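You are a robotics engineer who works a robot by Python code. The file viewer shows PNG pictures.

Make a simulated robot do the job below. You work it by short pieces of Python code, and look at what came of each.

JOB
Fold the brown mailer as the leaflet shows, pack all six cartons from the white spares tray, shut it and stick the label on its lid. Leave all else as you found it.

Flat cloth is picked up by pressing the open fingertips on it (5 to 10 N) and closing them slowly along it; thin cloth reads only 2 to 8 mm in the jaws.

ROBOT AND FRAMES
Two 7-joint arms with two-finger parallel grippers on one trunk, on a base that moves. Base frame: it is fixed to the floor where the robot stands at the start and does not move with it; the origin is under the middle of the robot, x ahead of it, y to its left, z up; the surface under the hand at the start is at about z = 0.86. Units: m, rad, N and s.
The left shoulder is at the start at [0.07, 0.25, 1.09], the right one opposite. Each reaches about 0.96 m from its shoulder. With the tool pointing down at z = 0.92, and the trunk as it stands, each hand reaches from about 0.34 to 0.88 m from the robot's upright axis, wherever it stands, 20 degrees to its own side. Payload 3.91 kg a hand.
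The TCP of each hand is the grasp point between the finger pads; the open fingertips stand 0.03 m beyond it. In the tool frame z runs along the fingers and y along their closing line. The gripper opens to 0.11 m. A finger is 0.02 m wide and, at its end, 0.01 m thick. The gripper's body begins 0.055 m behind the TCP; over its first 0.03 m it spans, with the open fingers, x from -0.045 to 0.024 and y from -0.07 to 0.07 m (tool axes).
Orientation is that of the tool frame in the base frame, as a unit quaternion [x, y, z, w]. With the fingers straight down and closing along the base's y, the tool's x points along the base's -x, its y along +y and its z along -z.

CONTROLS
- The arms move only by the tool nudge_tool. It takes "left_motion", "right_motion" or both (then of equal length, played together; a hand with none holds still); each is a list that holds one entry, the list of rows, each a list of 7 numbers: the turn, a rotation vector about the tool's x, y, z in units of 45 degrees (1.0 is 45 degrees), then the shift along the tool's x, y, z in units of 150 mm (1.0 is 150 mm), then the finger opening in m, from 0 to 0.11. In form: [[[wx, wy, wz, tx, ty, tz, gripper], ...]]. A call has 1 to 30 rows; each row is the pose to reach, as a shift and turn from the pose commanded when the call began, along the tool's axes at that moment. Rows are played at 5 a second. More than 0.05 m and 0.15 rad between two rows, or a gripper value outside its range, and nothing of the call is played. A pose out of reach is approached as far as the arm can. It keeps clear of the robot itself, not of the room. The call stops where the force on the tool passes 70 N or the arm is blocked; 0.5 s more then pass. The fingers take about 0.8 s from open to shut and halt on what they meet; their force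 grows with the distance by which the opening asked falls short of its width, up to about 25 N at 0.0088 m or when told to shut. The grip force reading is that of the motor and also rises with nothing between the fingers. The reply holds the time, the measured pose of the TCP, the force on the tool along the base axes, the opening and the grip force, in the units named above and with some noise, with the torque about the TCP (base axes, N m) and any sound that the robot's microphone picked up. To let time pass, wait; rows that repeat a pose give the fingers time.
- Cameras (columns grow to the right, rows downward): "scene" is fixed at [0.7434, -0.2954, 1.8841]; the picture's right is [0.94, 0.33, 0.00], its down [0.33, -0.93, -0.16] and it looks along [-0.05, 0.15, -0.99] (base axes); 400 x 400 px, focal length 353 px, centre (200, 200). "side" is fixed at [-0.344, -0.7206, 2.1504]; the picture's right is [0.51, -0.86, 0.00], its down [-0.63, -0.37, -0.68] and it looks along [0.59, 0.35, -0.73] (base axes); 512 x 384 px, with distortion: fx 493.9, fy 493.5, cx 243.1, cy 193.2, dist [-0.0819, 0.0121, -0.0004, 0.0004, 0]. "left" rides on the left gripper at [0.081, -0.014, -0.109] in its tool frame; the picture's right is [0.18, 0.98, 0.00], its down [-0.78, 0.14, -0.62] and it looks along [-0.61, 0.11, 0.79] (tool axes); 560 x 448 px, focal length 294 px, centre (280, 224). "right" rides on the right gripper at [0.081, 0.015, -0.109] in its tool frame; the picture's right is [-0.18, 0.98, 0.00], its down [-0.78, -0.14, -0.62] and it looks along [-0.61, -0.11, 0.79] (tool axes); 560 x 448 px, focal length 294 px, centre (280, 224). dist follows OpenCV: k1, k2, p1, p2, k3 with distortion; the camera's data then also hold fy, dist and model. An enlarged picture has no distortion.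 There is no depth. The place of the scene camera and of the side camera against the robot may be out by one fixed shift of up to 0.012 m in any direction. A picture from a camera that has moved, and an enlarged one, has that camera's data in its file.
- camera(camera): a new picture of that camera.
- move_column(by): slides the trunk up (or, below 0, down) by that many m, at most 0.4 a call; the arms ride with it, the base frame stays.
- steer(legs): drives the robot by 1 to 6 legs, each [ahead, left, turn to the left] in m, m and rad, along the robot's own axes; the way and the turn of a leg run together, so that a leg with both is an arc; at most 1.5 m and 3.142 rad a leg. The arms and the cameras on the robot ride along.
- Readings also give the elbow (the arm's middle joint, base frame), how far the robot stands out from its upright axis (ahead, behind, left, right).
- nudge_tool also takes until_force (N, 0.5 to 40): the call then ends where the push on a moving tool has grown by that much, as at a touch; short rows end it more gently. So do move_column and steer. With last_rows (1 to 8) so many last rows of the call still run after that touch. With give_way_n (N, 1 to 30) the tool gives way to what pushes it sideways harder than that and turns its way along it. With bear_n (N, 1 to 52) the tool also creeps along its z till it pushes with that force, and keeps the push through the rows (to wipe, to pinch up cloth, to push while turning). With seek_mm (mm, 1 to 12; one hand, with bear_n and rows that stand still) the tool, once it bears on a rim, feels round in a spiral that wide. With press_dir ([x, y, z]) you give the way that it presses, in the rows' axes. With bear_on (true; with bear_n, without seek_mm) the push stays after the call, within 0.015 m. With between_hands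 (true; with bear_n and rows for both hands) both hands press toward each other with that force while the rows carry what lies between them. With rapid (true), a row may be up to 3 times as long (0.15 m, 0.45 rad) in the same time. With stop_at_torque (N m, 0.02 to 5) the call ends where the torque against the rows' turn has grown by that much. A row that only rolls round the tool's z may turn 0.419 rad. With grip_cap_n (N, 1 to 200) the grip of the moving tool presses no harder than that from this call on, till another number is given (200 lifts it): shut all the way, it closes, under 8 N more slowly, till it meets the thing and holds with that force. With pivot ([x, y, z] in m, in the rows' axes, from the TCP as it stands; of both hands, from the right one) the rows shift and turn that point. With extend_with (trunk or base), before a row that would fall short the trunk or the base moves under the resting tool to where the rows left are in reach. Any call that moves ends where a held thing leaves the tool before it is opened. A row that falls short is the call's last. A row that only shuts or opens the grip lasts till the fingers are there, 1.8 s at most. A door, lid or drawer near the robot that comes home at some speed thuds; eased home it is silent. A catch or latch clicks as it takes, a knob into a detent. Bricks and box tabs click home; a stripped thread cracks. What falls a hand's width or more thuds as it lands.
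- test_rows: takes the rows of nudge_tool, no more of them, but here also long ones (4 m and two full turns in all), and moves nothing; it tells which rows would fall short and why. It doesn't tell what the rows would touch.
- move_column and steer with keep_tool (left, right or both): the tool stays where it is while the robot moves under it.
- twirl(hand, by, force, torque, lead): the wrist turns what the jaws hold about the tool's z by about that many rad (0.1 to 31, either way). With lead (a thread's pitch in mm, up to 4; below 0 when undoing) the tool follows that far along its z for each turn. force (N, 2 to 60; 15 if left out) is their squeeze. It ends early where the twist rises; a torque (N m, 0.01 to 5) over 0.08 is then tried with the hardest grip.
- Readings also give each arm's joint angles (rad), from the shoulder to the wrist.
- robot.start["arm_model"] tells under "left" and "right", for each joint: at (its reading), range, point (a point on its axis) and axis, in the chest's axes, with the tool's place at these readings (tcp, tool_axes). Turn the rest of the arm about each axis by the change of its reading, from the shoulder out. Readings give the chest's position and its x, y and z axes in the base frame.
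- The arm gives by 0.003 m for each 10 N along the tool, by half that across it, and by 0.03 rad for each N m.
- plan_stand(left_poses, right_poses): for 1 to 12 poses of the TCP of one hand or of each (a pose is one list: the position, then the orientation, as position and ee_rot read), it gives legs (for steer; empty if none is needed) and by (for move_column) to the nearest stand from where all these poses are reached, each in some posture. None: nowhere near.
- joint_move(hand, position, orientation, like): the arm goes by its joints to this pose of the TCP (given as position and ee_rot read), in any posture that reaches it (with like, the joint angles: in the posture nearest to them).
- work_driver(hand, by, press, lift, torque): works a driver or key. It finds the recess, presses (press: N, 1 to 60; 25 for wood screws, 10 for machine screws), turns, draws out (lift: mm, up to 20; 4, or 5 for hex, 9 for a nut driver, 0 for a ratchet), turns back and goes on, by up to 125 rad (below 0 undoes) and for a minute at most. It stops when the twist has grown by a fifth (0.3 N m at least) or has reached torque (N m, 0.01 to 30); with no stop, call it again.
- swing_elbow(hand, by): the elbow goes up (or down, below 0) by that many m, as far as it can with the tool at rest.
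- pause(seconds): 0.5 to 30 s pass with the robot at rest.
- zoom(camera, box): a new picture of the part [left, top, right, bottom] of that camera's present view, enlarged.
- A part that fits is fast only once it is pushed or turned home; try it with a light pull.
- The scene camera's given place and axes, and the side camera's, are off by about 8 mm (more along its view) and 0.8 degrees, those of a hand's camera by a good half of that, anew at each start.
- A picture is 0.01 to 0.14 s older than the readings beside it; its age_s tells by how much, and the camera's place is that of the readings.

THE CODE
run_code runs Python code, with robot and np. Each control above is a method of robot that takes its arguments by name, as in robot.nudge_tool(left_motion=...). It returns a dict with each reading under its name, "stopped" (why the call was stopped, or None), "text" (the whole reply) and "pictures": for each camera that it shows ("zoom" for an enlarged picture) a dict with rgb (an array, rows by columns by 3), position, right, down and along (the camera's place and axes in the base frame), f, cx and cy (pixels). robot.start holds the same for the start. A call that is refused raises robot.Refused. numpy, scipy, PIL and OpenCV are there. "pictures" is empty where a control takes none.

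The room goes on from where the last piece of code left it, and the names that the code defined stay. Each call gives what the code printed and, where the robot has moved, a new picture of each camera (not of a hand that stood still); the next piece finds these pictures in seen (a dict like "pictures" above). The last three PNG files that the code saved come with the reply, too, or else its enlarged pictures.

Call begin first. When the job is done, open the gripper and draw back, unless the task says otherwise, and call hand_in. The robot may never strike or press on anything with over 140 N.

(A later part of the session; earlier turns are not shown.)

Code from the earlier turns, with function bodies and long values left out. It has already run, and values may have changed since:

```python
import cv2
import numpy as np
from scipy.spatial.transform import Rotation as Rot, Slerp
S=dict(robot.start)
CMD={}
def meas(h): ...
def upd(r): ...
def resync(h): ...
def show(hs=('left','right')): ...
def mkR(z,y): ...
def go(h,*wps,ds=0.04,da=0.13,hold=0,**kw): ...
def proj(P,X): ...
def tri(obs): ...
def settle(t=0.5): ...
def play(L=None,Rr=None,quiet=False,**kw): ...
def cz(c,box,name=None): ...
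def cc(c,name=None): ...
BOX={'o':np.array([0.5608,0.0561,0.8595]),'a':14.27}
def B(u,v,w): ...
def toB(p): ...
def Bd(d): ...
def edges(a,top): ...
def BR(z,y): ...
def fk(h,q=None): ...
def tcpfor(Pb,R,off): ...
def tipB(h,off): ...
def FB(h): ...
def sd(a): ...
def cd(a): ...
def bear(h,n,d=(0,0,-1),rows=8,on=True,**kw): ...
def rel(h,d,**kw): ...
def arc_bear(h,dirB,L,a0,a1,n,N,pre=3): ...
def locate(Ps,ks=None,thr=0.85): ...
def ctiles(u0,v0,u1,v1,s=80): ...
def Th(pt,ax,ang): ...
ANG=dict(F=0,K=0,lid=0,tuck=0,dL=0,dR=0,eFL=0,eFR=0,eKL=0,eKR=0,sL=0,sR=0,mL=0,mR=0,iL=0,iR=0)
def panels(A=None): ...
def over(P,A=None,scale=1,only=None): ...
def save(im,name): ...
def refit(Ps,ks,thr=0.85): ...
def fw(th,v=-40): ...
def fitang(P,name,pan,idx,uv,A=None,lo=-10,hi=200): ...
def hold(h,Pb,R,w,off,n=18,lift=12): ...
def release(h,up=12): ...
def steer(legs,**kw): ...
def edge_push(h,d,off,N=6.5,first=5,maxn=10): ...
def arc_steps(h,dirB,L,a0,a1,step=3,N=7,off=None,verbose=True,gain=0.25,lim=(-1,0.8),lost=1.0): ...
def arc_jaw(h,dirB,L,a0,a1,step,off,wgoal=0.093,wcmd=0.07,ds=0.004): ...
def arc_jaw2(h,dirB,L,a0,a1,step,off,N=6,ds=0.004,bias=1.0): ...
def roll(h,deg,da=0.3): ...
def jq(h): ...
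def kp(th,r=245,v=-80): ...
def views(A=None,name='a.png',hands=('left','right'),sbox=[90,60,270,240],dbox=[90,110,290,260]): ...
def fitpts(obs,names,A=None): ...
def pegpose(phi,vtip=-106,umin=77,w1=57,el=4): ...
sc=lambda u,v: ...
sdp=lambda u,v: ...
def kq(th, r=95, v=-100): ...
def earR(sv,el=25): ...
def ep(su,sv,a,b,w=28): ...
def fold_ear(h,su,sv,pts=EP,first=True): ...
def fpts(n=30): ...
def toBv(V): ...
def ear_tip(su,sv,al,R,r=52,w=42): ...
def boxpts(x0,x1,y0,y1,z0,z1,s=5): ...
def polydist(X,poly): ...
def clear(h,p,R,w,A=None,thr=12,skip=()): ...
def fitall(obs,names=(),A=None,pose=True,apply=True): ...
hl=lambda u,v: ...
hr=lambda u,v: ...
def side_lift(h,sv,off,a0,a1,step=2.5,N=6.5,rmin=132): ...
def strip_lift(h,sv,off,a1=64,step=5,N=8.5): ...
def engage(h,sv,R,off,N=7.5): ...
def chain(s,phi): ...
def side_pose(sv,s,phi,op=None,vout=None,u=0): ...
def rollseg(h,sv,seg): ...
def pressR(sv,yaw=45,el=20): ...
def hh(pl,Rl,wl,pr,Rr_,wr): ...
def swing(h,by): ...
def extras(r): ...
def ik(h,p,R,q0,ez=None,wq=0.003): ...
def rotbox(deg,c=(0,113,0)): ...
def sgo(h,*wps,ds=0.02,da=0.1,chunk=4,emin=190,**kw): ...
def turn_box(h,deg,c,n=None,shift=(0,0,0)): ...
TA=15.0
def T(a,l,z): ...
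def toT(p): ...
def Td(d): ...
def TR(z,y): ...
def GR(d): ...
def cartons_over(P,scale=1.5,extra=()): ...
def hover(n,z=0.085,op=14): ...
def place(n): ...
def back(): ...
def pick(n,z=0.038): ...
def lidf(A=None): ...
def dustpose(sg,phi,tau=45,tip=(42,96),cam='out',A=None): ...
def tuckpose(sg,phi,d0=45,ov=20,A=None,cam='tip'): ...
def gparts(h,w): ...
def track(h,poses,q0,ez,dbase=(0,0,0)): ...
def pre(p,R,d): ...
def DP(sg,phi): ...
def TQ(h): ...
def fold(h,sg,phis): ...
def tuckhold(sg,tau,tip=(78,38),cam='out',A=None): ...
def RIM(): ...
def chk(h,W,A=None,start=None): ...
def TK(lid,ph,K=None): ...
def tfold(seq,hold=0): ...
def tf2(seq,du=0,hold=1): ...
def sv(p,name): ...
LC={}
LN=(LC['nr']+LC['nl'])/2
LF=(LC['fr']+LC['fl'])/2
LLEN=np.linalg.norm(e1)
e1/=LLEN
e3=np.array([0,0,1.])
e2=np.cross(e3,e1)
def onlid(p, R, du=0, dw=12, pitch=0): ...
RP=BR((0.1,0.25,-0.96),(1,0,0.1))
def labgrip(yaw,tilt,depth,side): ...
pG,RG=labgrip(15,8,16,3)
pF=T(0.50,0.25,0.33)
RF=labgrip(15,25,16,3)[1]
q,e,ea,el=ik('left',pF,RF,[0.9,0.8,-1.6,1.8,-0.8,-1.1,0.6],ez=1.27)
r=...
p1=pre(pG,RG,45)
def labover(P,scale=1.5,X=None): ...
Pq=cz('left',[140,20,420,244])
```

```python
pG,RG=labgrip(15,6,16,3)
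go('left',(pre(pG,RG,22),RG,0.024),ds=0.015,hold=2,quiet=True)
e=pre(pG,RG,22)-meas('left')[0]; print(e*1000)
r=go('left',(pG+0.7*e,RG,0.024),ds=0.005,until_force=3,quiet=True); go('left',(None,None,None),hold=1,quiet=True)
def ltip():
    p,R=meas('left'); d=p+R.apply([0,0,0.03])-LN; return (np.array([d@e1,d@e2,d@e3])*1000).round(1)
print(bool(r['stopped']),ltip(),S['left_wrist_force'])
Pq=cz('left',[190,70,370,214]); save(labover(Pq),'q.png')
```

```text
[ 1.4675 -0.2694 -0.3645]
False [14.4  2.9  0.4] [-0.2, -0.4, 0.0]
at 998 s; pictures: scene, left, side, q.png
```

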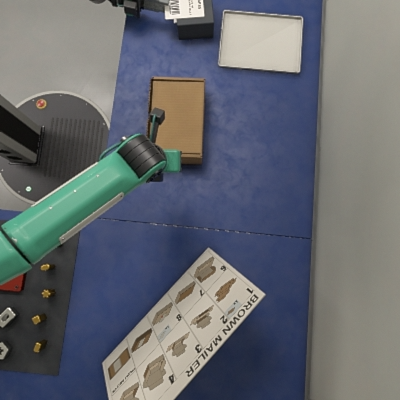

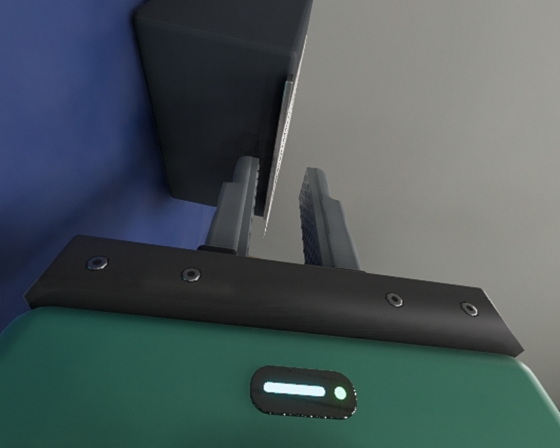

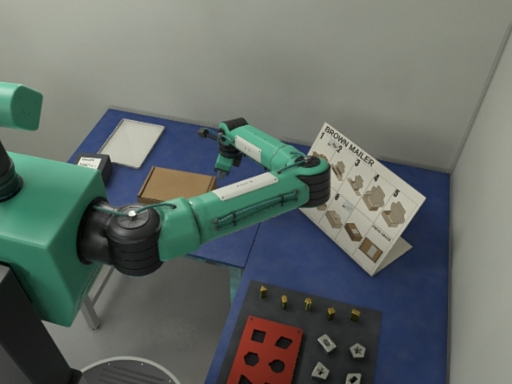

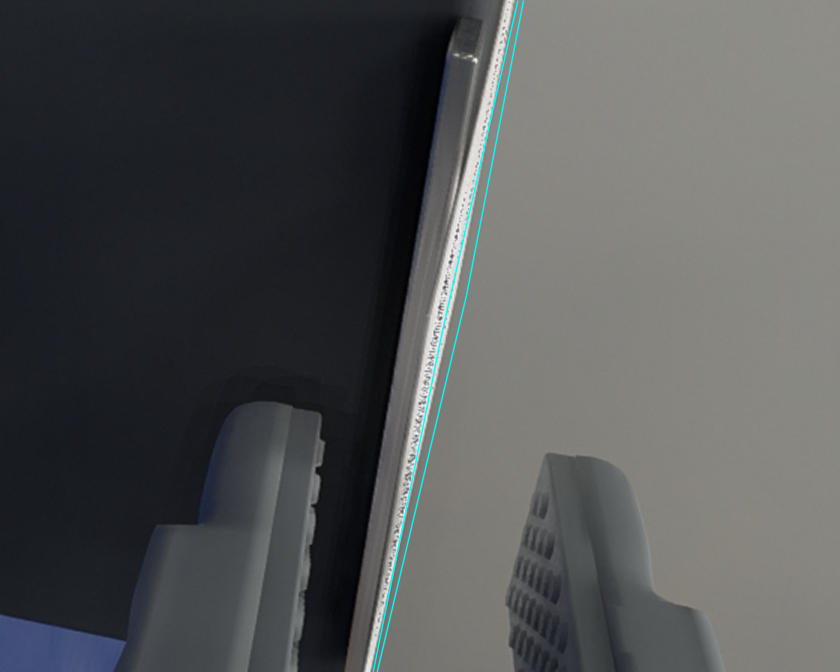

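```python
go('left',(CMD['left'][0]+e1*0.002-e3*0.0015,),hold=2,quiet=True)
print(ltip(),S['left_wrist_force'])
r=go('left',(None,None,0.0),hold=3,grip_cap_n=14,quiet=True)
print(extras(r),ltip(),S['left_wrist_force'],S['left_width'],S['left_grasp_force'])
GP=meas('left')
Pa=cz('left',[140,20,420,244])
for i in range(3):
    r=go('left',(CMD['left'][0]+e3*0.004,),ds=0.002,hold=1,quiet=True)
    print([l for l in extras(r) if not l.startswith('stops so')],ltip(),S['left_wrist_force'],S['left_width'])
    if np.linalg.norm(S['left_wrist_force'])>5: break
Pq=cz('left',[140,20,420,244]); save(np.hstack([labover(Pa),labover(Pq)]),'q.png')
Z=cz('scene',[150,0,230,80],'s.png')
```

```text
[15.7  2.5  0.3] [-0.9, 0.4, 0.3]
['stops so far: 1'] [17.   2.6  2.4] [0.2, 0.0, 3.0] 0.0 22.7
[] [16.4  2.4  5.5] [-0.5, -0.4, 2.3] 0.0
[] [15.5  2.1  7.8] [0.2, 0.1, 0.6] 0.0
[] [17.4  1.2 11.1] [-0.2, -0.9, -0.8] 0.0
at 1002 s; pictures: scene, left, side, q.png, s.png
```

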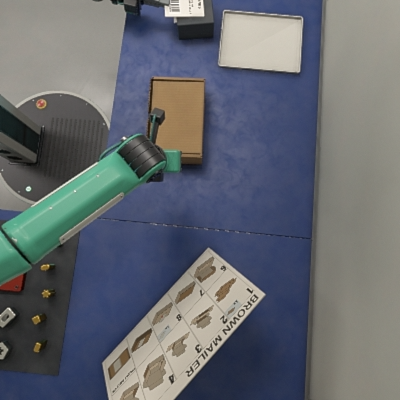

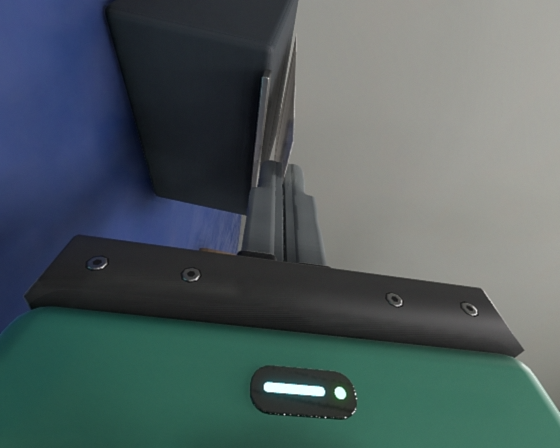

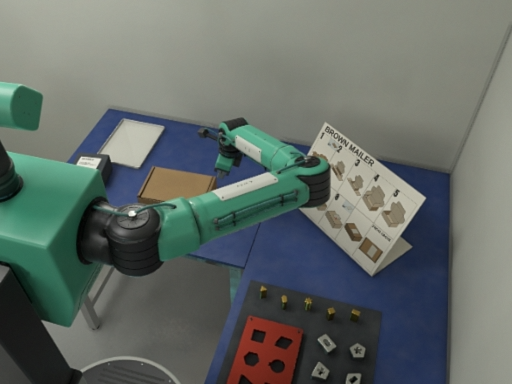

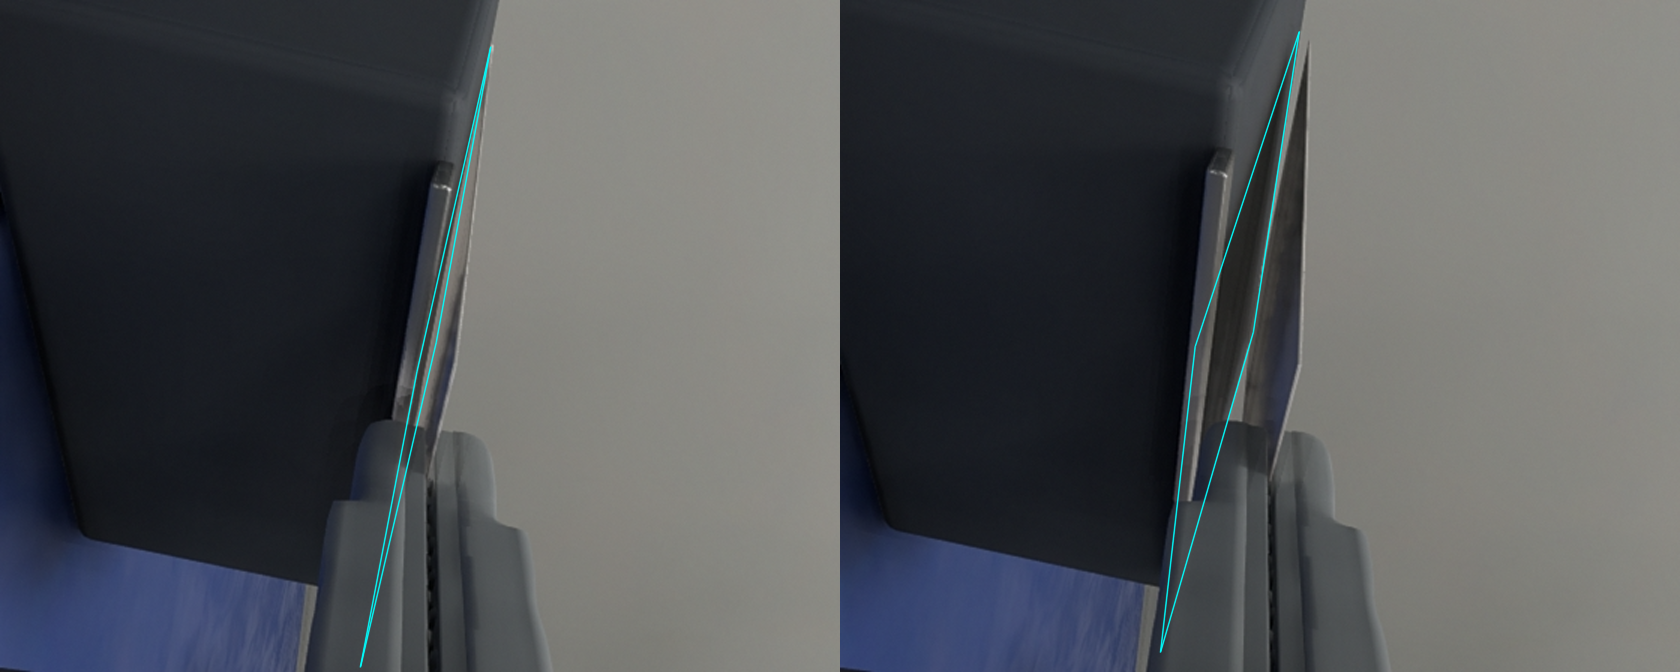

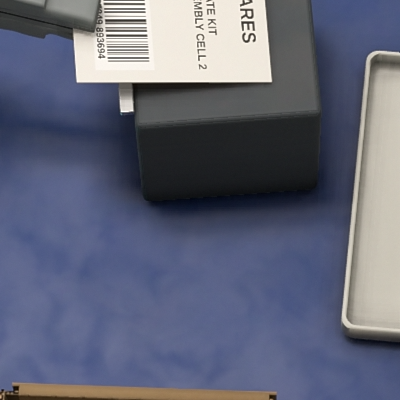

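```python
r=go('left',(CMD['left'][0]+e3*0.06-e1*0.01,),ds=0.012,quiet=True); print(extras(r),S['left_wrist_force'],S['left_width'])
# label frame in the hand: aligned with the pads
pG0=GP[0]-e3*0.0024
dyaw=Rot.from_euler('z',BOX['a']-np.degrees(np.arctan2(e1[1],e1[0])),degrees=True)
p2,R2=onlid(pG0,RG,dw=60)
print(sgo('right',(B(90,-150,170),BR((0.0,0.5,-0.866),(1,0,0)),0.0),ds=0.03))
print(sgo('left',(p2,R2,0.0),ds=0.03,emin=170)); go('left',(None,None,None),hold=2,quiet=True); jq('left'); show()
V=views(ANG,'a.png',sbox=[120,60,230,170],dbox=[120,130,260,235])
```

```text
['stops so far: 1'] [0.0, -0.5, 0.3] 0.0
True
True
left q [0.538, 0.236, -1.381, 1.627, -0.909, -1.086, 0.0] elbow,wrist [[-343.0, 418.0, 196.0], [-252.0, 61.0, 159.0]]
left p [0.4864 0.0579 0.9956] z [ 0.993  0.04  -0.108] y [ 0.108 -0.002  0.994] F [-0.5, 0.1, 1.1] w 0.0 g 21.5 err [-0.6  2.2 -0.8] aerr 0.4
right p [ 0.6852 -0.0524  1.0316] z [-0.149  0.478 -0.866] y [ 0.956  0.294 -0.002] F [-0.9, 0.3, -0.5] w 0.0 g 19.8 err [ 0.8 -1.5  2.1] aerr 0.2
at 1012 s; pictures: scene, right, left, side, a.png, ha.png
```

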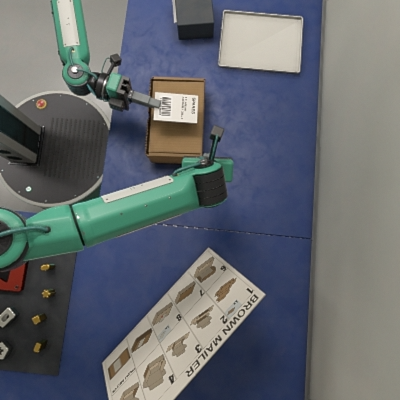

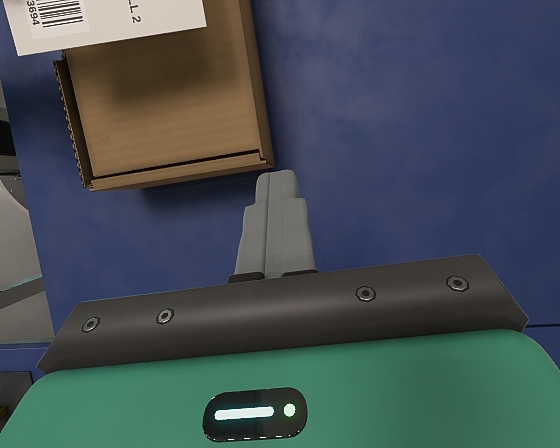

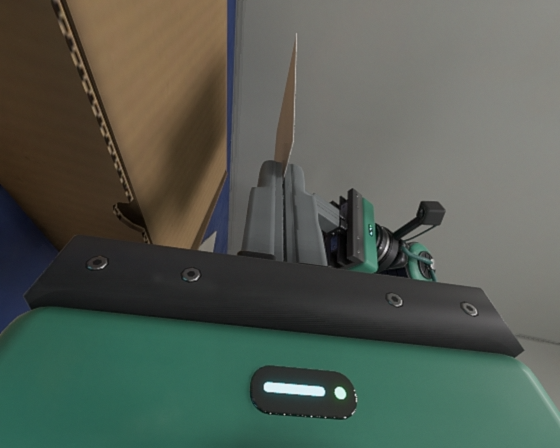

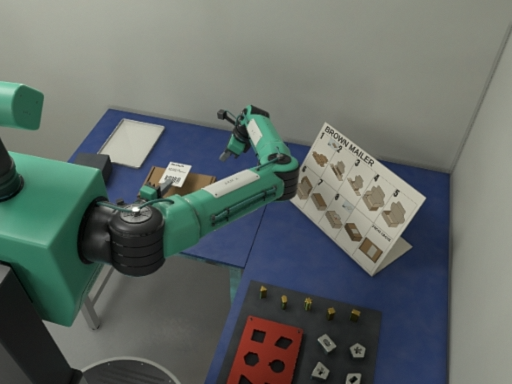

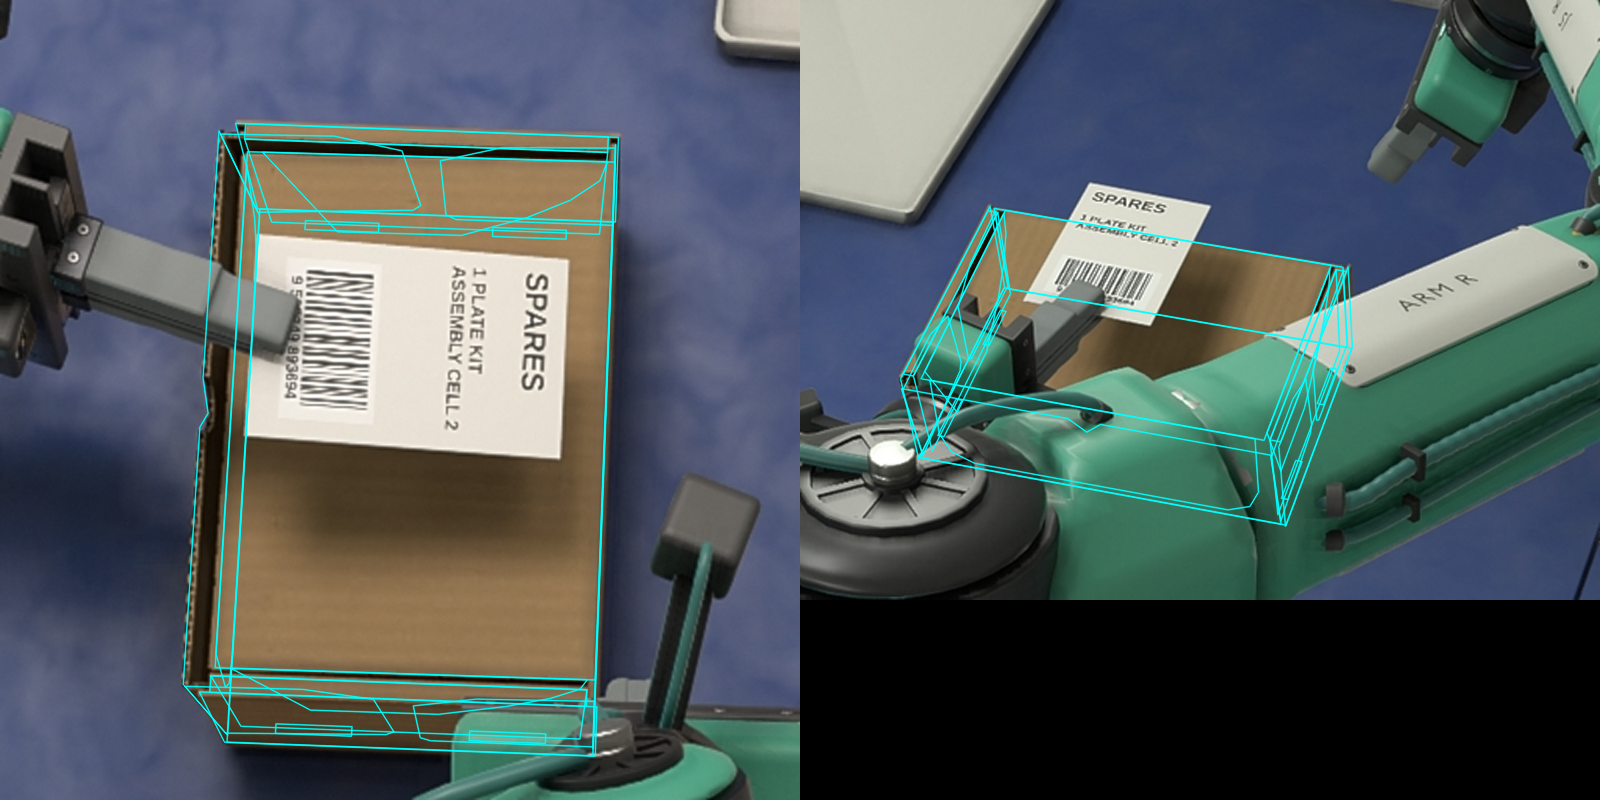

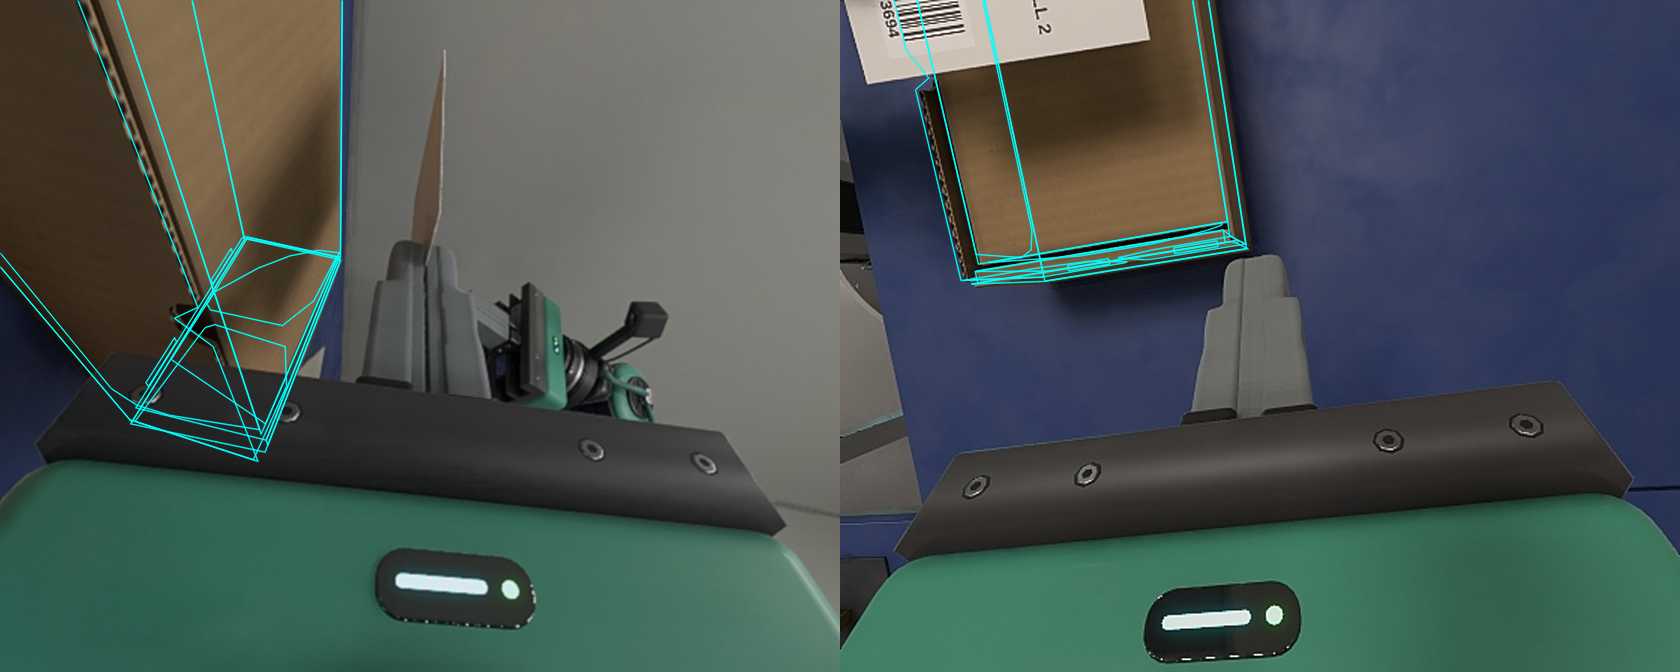

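```python
def sc_(x,y): return (V['scene'],x/2,y/2)
def sd_(x,y): return (V['side'],(x-800)/1.5625,y/1.5625)
def hl_(x,y): return (V['left'],x/1.5,y/1.5)
def hr_(x,y): return (V['right'],(x-840)/1.5,y/1.5)
OB=dict(nl=[sc_(259,235),sd_(1024,300),hl_(441,212)],fl=[sc_(569,259),sd_(1090,183),hl_(445,51)],fr=[sc_(561,459),sd_(1210,205),hr_(1150,41)],nr=[sc_(246,436),sd_(1151,326),hr_(866,84)])
pl,Rl=meas('left'); LH={}
for n,obs in OB.items():
    X=tri(obs); LH[n]=Rl.inv().apply(X-pl)*1000; print(n,toB(X).round(1),LH[n].round(1),[np.round(proj(P,X)[0]-(u,v),1).tolist() for P,u,v in obs])
print(tipB('left',(0,0,30)).round(1),toT(S['left_elbow']).round(3))
```

```text
nl [-53.6  39.4 136.1] [29.2  0.4  5.8] [[0.9, -0.4], [-0.4, 0.1], [-0.5, 1.8]]
fl [ 59.4  39.6 124. ] [ 58.5   0.  115.6] [[0.6, 0.6], [-0.3, 0.7], [0.9, -0.2]]
fr [ 60.4 -36.5 121.6] [-14.7   0.2 136.3] [[1.9, -0.3], [0.6, 0.7], [-2.0, -0.6]]
nr [-54.2 -37.  133.4] [-44.8   0.3  25.1] [[0.9, -0.2], [-0.4, 0.2], [-0.6, 0.9]]
[-37.9   5.  132.9] [0.193 0.326 0.196]
at 1012 s; pictures: none, as the robot has not moved
```

```python
for k in LH: LH[k][1]=0.1
oF=(LH['fl']+LH['fr'])/2; oN=(LH['nl']+LH['nr'])/2; ex=(oF-oN)/np.linalg.norm(oF-oN); ez=np.array([0,1.,0]); ey=np.cross(ez,ex)
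MH=np.c_[ex,ey,ez]; print(MH.round(3),np.linalg.norm(oF-oN),(LH['fl']-LH['fr'])@ey)
def labpose(u,v,w,pitch):
    x=Bd((cd(pitch),0,-sd(pitch))); y=Bd((0,1,0)); R=Rot.from_matrix(np.c_[x,y,np.cross(x,y)]@MH.T)
    return tcpfor((u,v,w),R,oF),R
p,R=labpose(59,-1,74.8,10); print(clear('left',p,R,0.005,ANG,thr=10))
go('left',(*labpose(59,-1,100,10),0.0),ds=0.02,quiet=True)
go('left',(*labpose(59,-1,83,10),0.0),ds=0.008,hold=2,quiet=True)
print(tipB('left',oF).round(1)); e=B(59,-1,83)-B(*tipB('left',oF))
go('left',(CMD['left'][0]+0.8*e,),hold=2,quiet=True); print(tipB('left',oF).round(1)); jq('left')
RV=BR((0,0.12,-1),(1,0,0)); OFV=(-10,0,30)
print(hh(*meas('left'),0.0,tcpfor((57,-10,77),RV,OFV),RV,0.0))
print(sgo('right',(tcpfor((60,-90,135),RV,OFV),RV,0.0),ds=0.03))
V=views(ANG,'a.png',sbox=[120,60,230,170],dbox=[120,130,260,235])
```

```text
[[ 0.26   0.966  0.   ]
 [ 0.     0.     1.   ]
 [ 0.966 -0.26   0.   ]] 114.44292435916309 76.10359352813884
['fing-F 8', 'fing-lid 5', 'fing-tuck 7']
[56.6 -0.4 82. ]
[58.9 -0.4 82.1]
left q [0.525, 0.227, -1.382, 1.578, -0.864, -1.056, 0.049] elbow,wrist [[-347.0, 414.0, 193.0], [-250.0, 61.0, 141.0]]
[]
True
at 1017 s; pictures: scene, right, left, side, a.png, ha.png
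```

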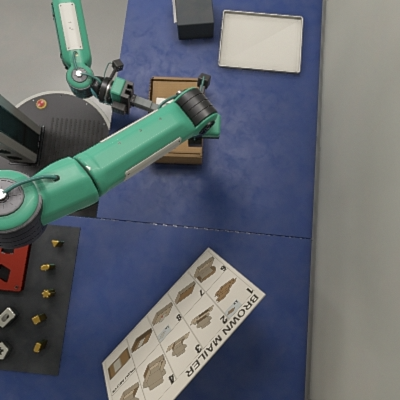

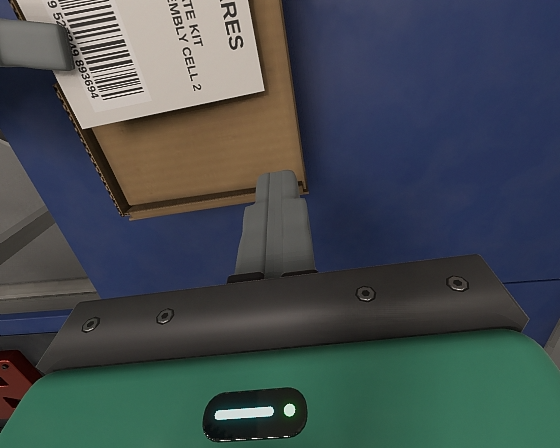

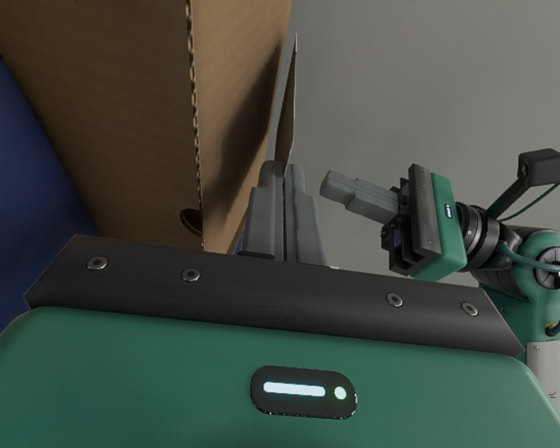

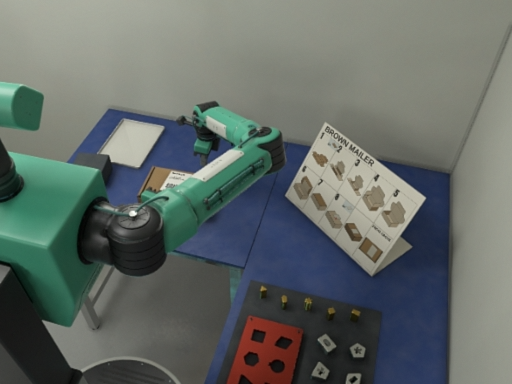

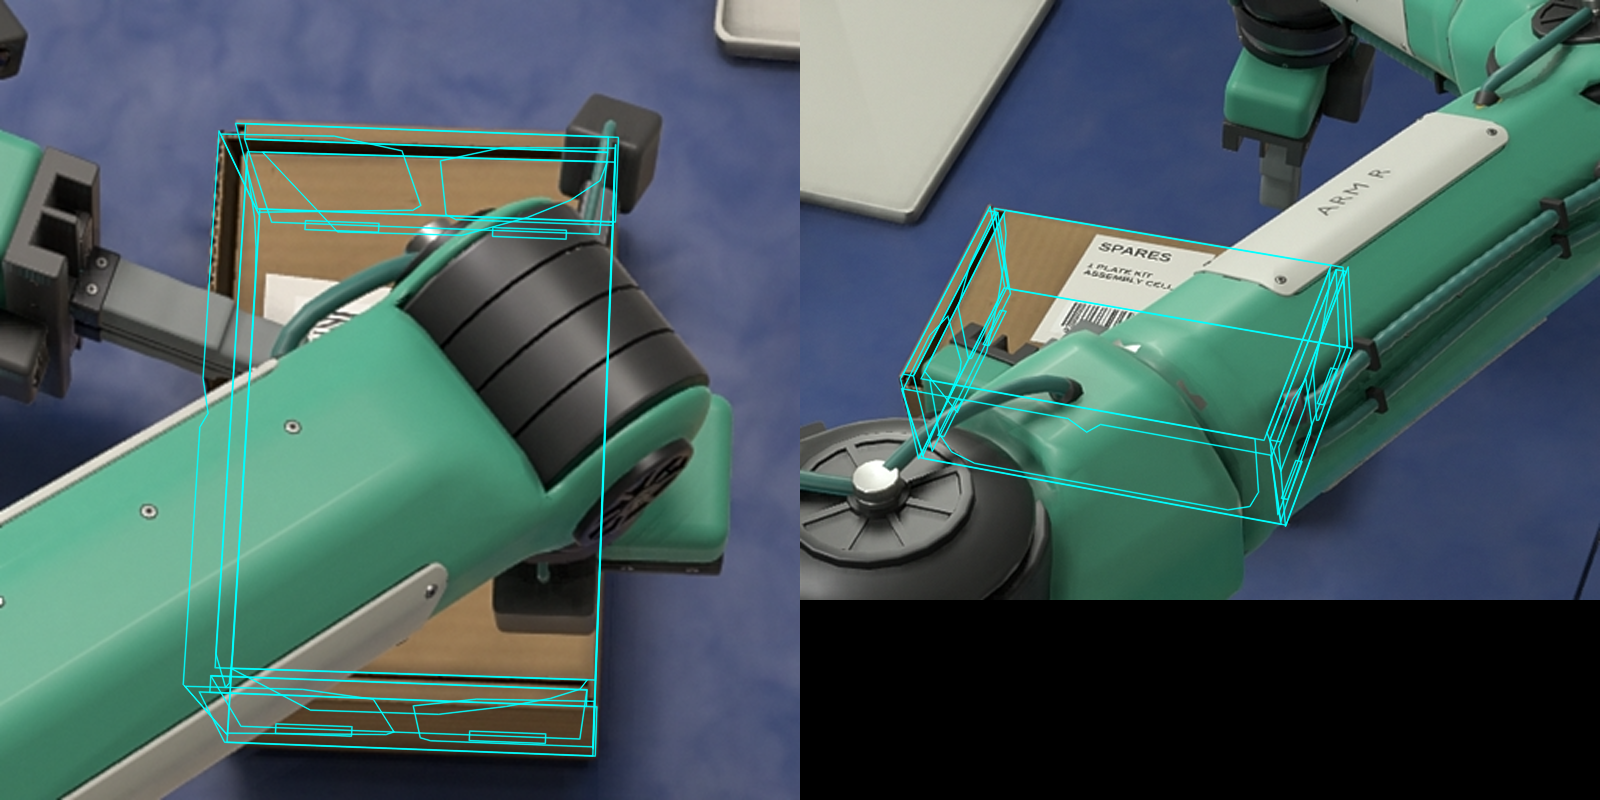

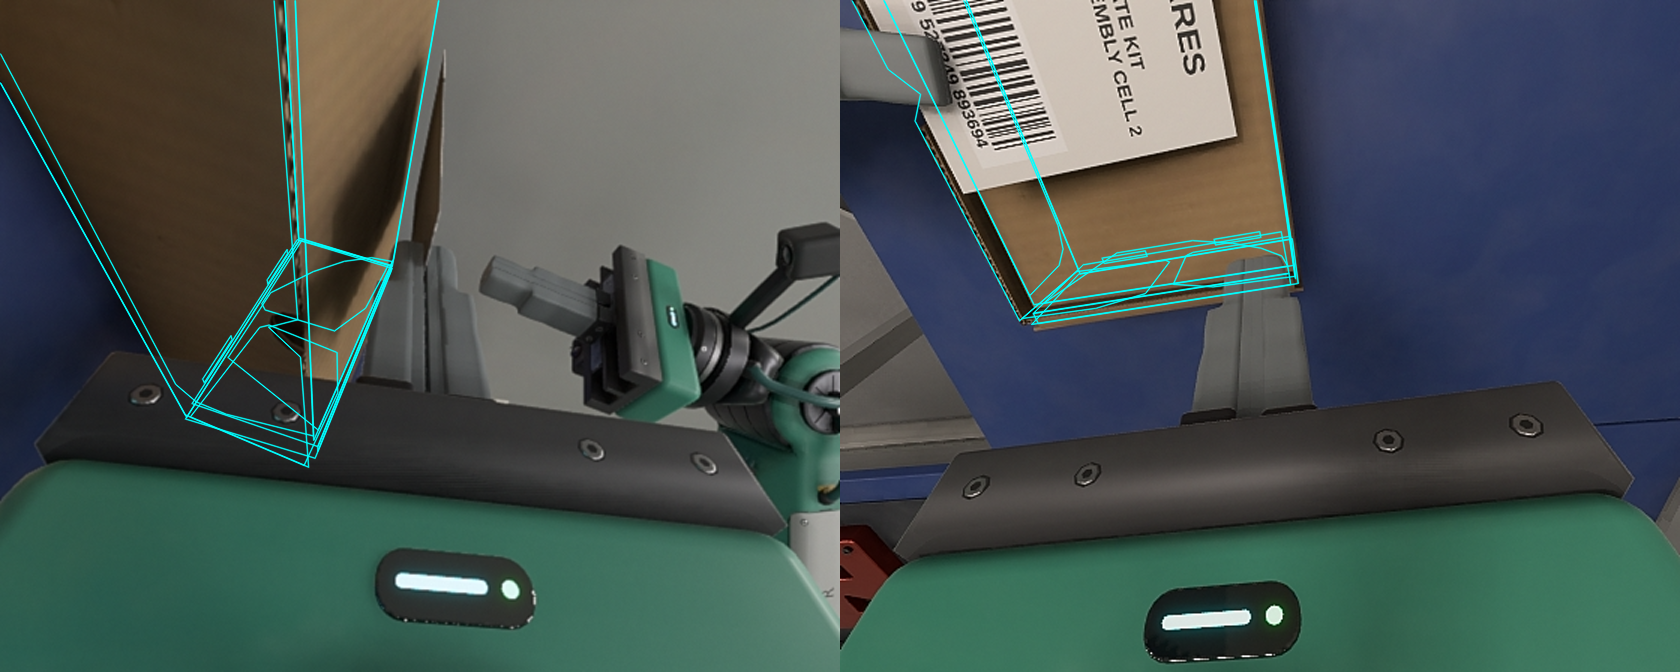

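```python
r=rel('left',(0,0,-8),ds=0.0015,until_force=1.8,quiet=True); go('left',(None,None,0.0),hold=1,quiet=True)
print(extras(r),tipB('left',oF).round(1),FB('left').round(1))
go('right',(tcpfor((58,-10,105),RV,OFV),RV,0.0),(tcpfor((58,-10,87),RV,OFV),RV,0.0),ds=0.025,hold=2,quiet=True)
print(tipB('right',OFV).round(1))
e=B(57,-10,87)-B(*tipB('right',OFV)); go('right',(CMD['right'][0]+0.8*e,),hold=1,quiet=True)
r=rel('right',(0,0,-15),ds=0.002,until_force=2.5,quiet=True)
print(extras(r),tipB('right',OFV).round(1),FB('right').round(1),FB('left').round(1))
Pq=cz('left',[200,10,400,170]); Pr=cz('right',[120,40,420,280]); save(np.hstack([Pq['rgb'],Pr['rgb']]),'q.png')
```

```text
['stops so far: 1'] [59.5  0.3 73.6] [-0.1 -0.2  0.4]
[59.5 -9.9 88.3]
['stops so far: 1', "stopped in row 8 (right hand): the force on the tool changed by as much as was asked; the commanded pose now lies on the row's line, as far along as the tool got"] [ 56.2 -12.9  76.7] [-0.7  0.7  0.7] [-0.9 -0.5  0.5]
at 1024 s; pictures: scene, right, left, side, q.png
```

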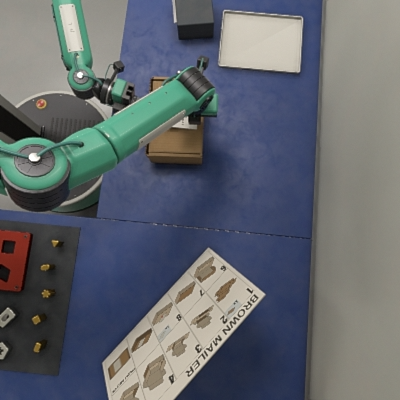

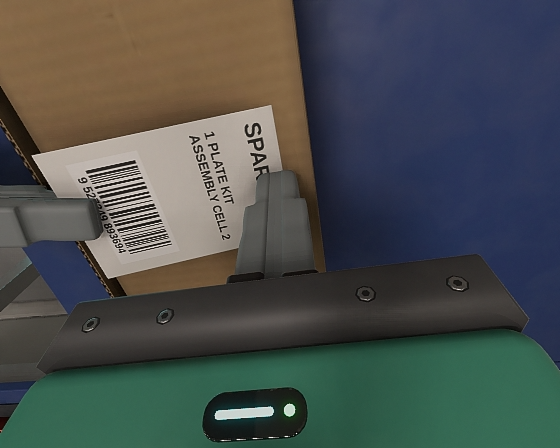

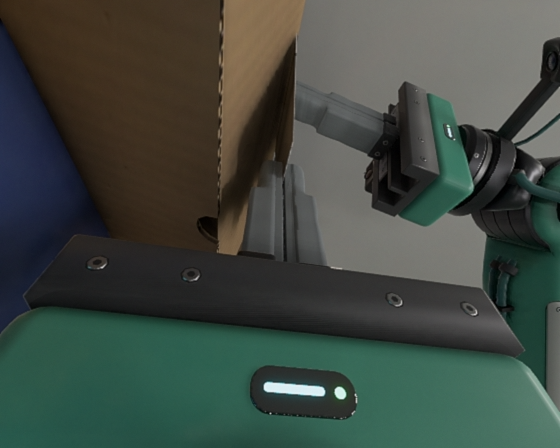

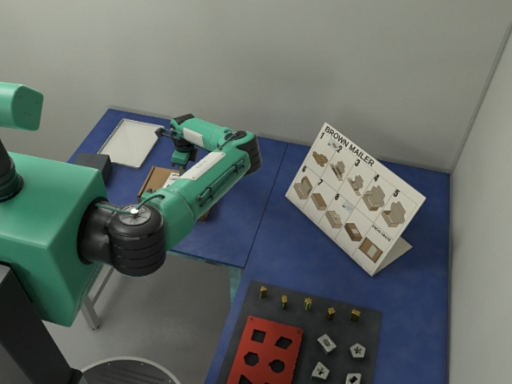

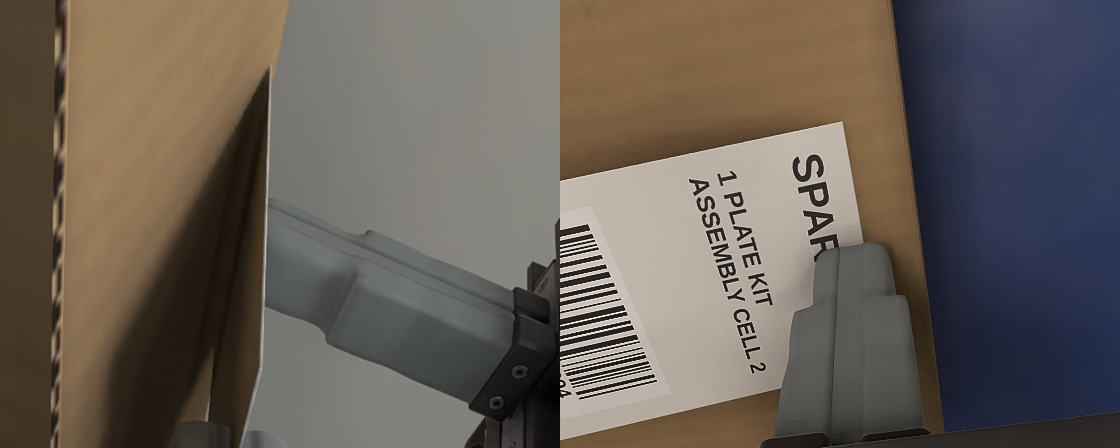

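```python
bear('right',4,rows=5,quiet=True); print(tipB('right',OFV).round(1),FB('right').round(1),FB('left').round(1))
r=go('left',(CMD['left'][0]+e3*0.001,None,0.008),hold=2,quiet=True)
print(extras(r),FB('left').round(1),FB('right').round(1),S['left_width'])
Pa=cz('left',[200,10,400,170])
r=rel('left',(-30,3,1),ds=0.004,hold=1,quiet=True)
print(extras(r),FB('left').round(1),FB('right').round(1),tipB('left',(0,0,30)).round(1))
Pq=cz('left',[200,10,400,170]); Pr=cc('right'); save(np.hstack([Pa['rgb'],Pq['rgb'],Pr['rgb']]),'q.png')
```

```text
[ 56.5 -12.6  76.1] [-1.2  2.1  4.3] [ 0.7 -2.  -0.2]
['stops so far: 1'] [-0.5 -0.9  0.1] [-0.7  0.3  2.8] 0.008
['stops so far: 1'] [ 0.3  0.4 -0.6] [-2.7 -1.2  5.5] [-67.3   6.8  93.7]
at 1028 s; pictures: scene, left, side, q.png
```

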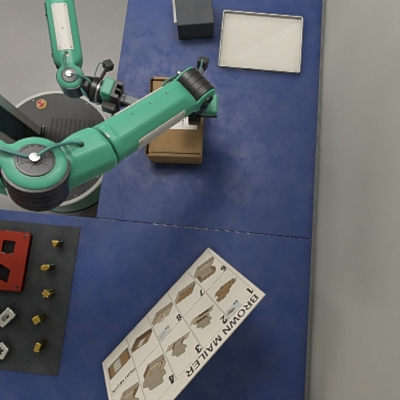

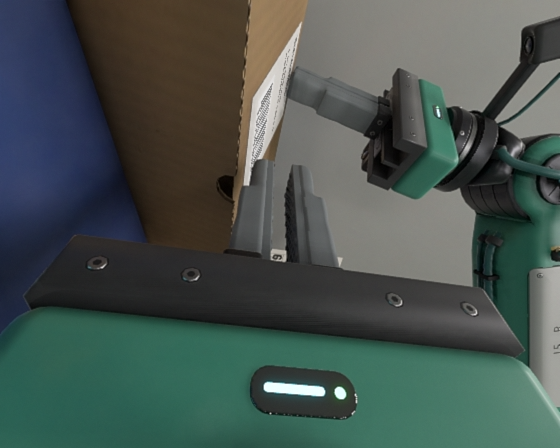

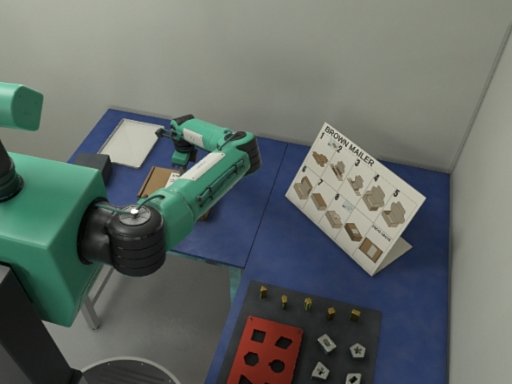

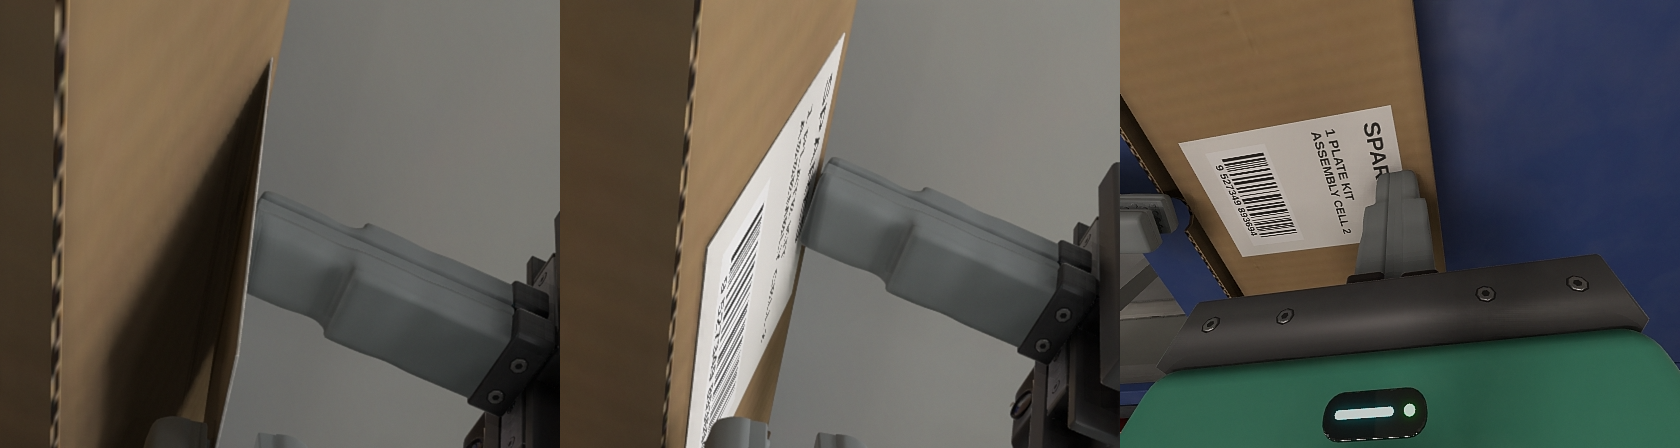

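```python
print(sgo('left',(CMD['left'][0]+Bd((-30,5,12))/1000,),(CMD['left'][0]+Bd((-75,40,50))/1000,),ds=0.02,emin=170))
def dab(u,v,n=10,rows=8):
    resync('right'); CMD['right'][2]=0.0
    rel('right',(0,0,10),ds=0.006,quiet=True)
    go('right',(tcpfor((u,v-8,83),RV,OFV),RV,0.0),ds=0.03,hold=1,quiet=True)
    r=rel('right',(0,0,-14),ds=0.003,until_force=3,quiet=True)
    r=bear('right',n,rows=rows,on=False,quiet=True)
    print((u,v),[l for l in extras(r) if not l.startswith('stops so')],tipB('right',OFV).round(1),FB('right').round(1))
for u,v in [(2,0),(-40,22),(-40,-22),(44,-22),(44,22),(2,0)]: dab(u,v)
resync('right'); rel('right',(0,0,12),ds=0.006,quiet=True)
rel('right',(0,-60,60),ds=0.03,hold=1,quiet=True)
Pr=cc('right'); Pq=cc('left'); save(np.hstack([Pq['rgb'],Pr['rgb']]),'q.png')
```

```text
True
(2, 0) [] [ 2.4 -6.8 73. ] [-1.5 -0.3  9.5]
(-40, 22) [] [-39.8  13.5  70.4] [-0.4 -1.   9.4]
(-40, -22) [] [-40.2 -30.7  70.3] [-0.1 -1.4 10.5]
(44, -22) [] [ 44.8 -28.2  73.1] [-2.8 -1.1  9.4]
(44, 22) [] [43.7 14.1 72.6] [-1.6 -0.8 11.4]
(2, 0) [] [ 1.9 -8.2 71.8] [1.1 0.8 9.4]
at 1063 s; pictures: scene, right, left, side, q.png
```

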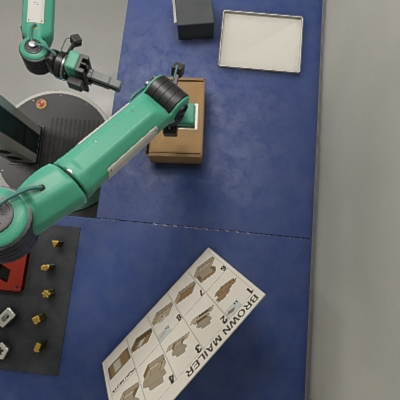

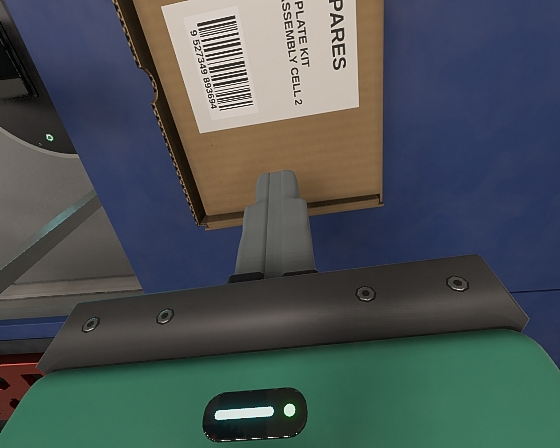

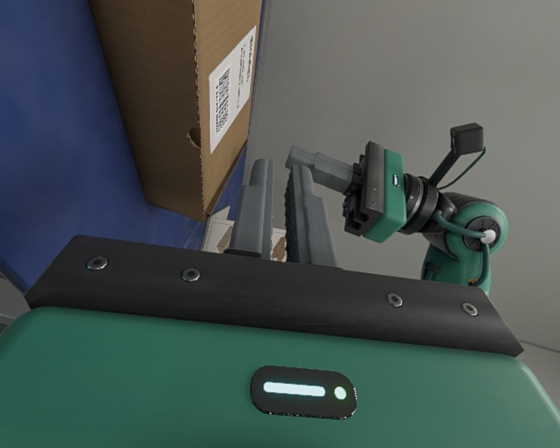

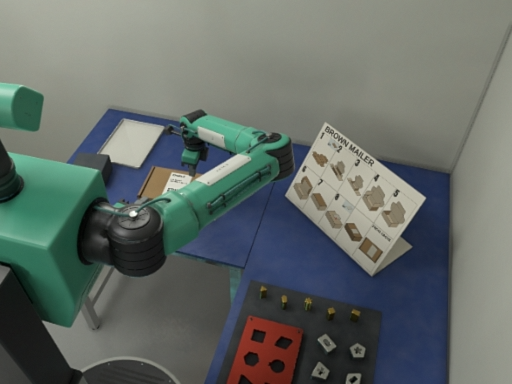

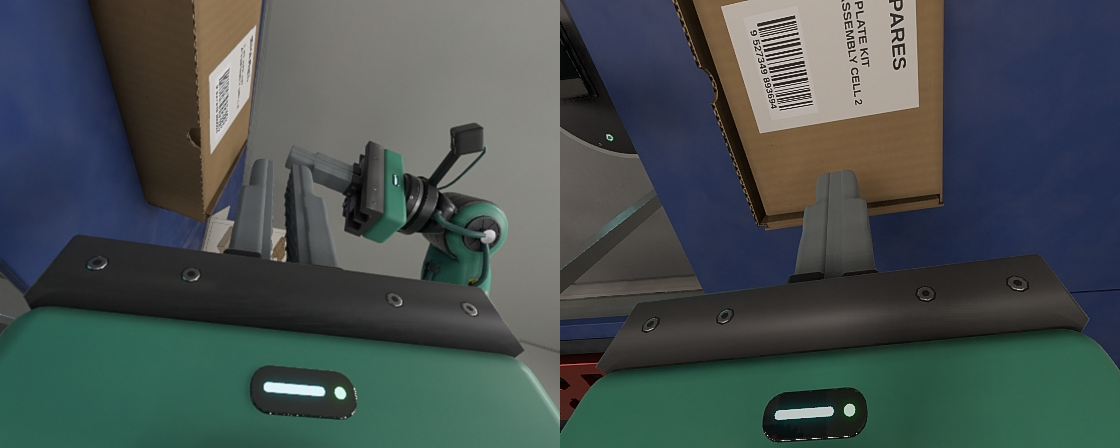

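```python
RC=CMD['right'][0].copy()
A0=cz('right',[120,0,400,224]); L0=cz('left',[150,0,330,144])
go('right',(tcpfor((2,-8,100),RV,OFV),RV,0.0),(tcpfor((2,-8,82),RV,OFV),RV,0.0),ds=0.03,hold=1,quiet=True)
r=rel('right',(0,0,-12),ds=0.003,until_force=2.5,quiet=True)
r=bear('right',3,rows=4,on=False,quiet=True); print(tipB('right',OFV).round(1),FB('right').round(1))
p,R,w=CMD['right']; P=[(p+Bd((0,1.5*i,0))/1000,R,0.0) for i in (1,2,3,4,5,5)]
r=play(Rr=P,bear_n=3,quiet=True); print(extras(r),tipB('right',OFV).round(1),FB('right').round(1))
resync('right'); CMD['right'][2]=0.0; rel('right',(0,0,12),ds=0.006,quiet=True)
go('right',(RC,RV,0.0),ds=0.03,hold=2,quiet=True)
A1=cz('right',[120,0,400,224]); L1=cz('left',[150,0,330,144])
save(np.vstack([np.hstack([A0['rgb'],A1['rgb']]),np.hstack([L0['rgb'],L1['rgb']])]),'q.png')
```

```text
[ 1.8 -8.  73. ] [-1.1 -0.2  2.6]
['stops so far: 1'] [ 3.2 -1.7 74.1] [ 0.1 -1.1  3.3]
at 1070 s; pictures: scene, right, side, q.png
```

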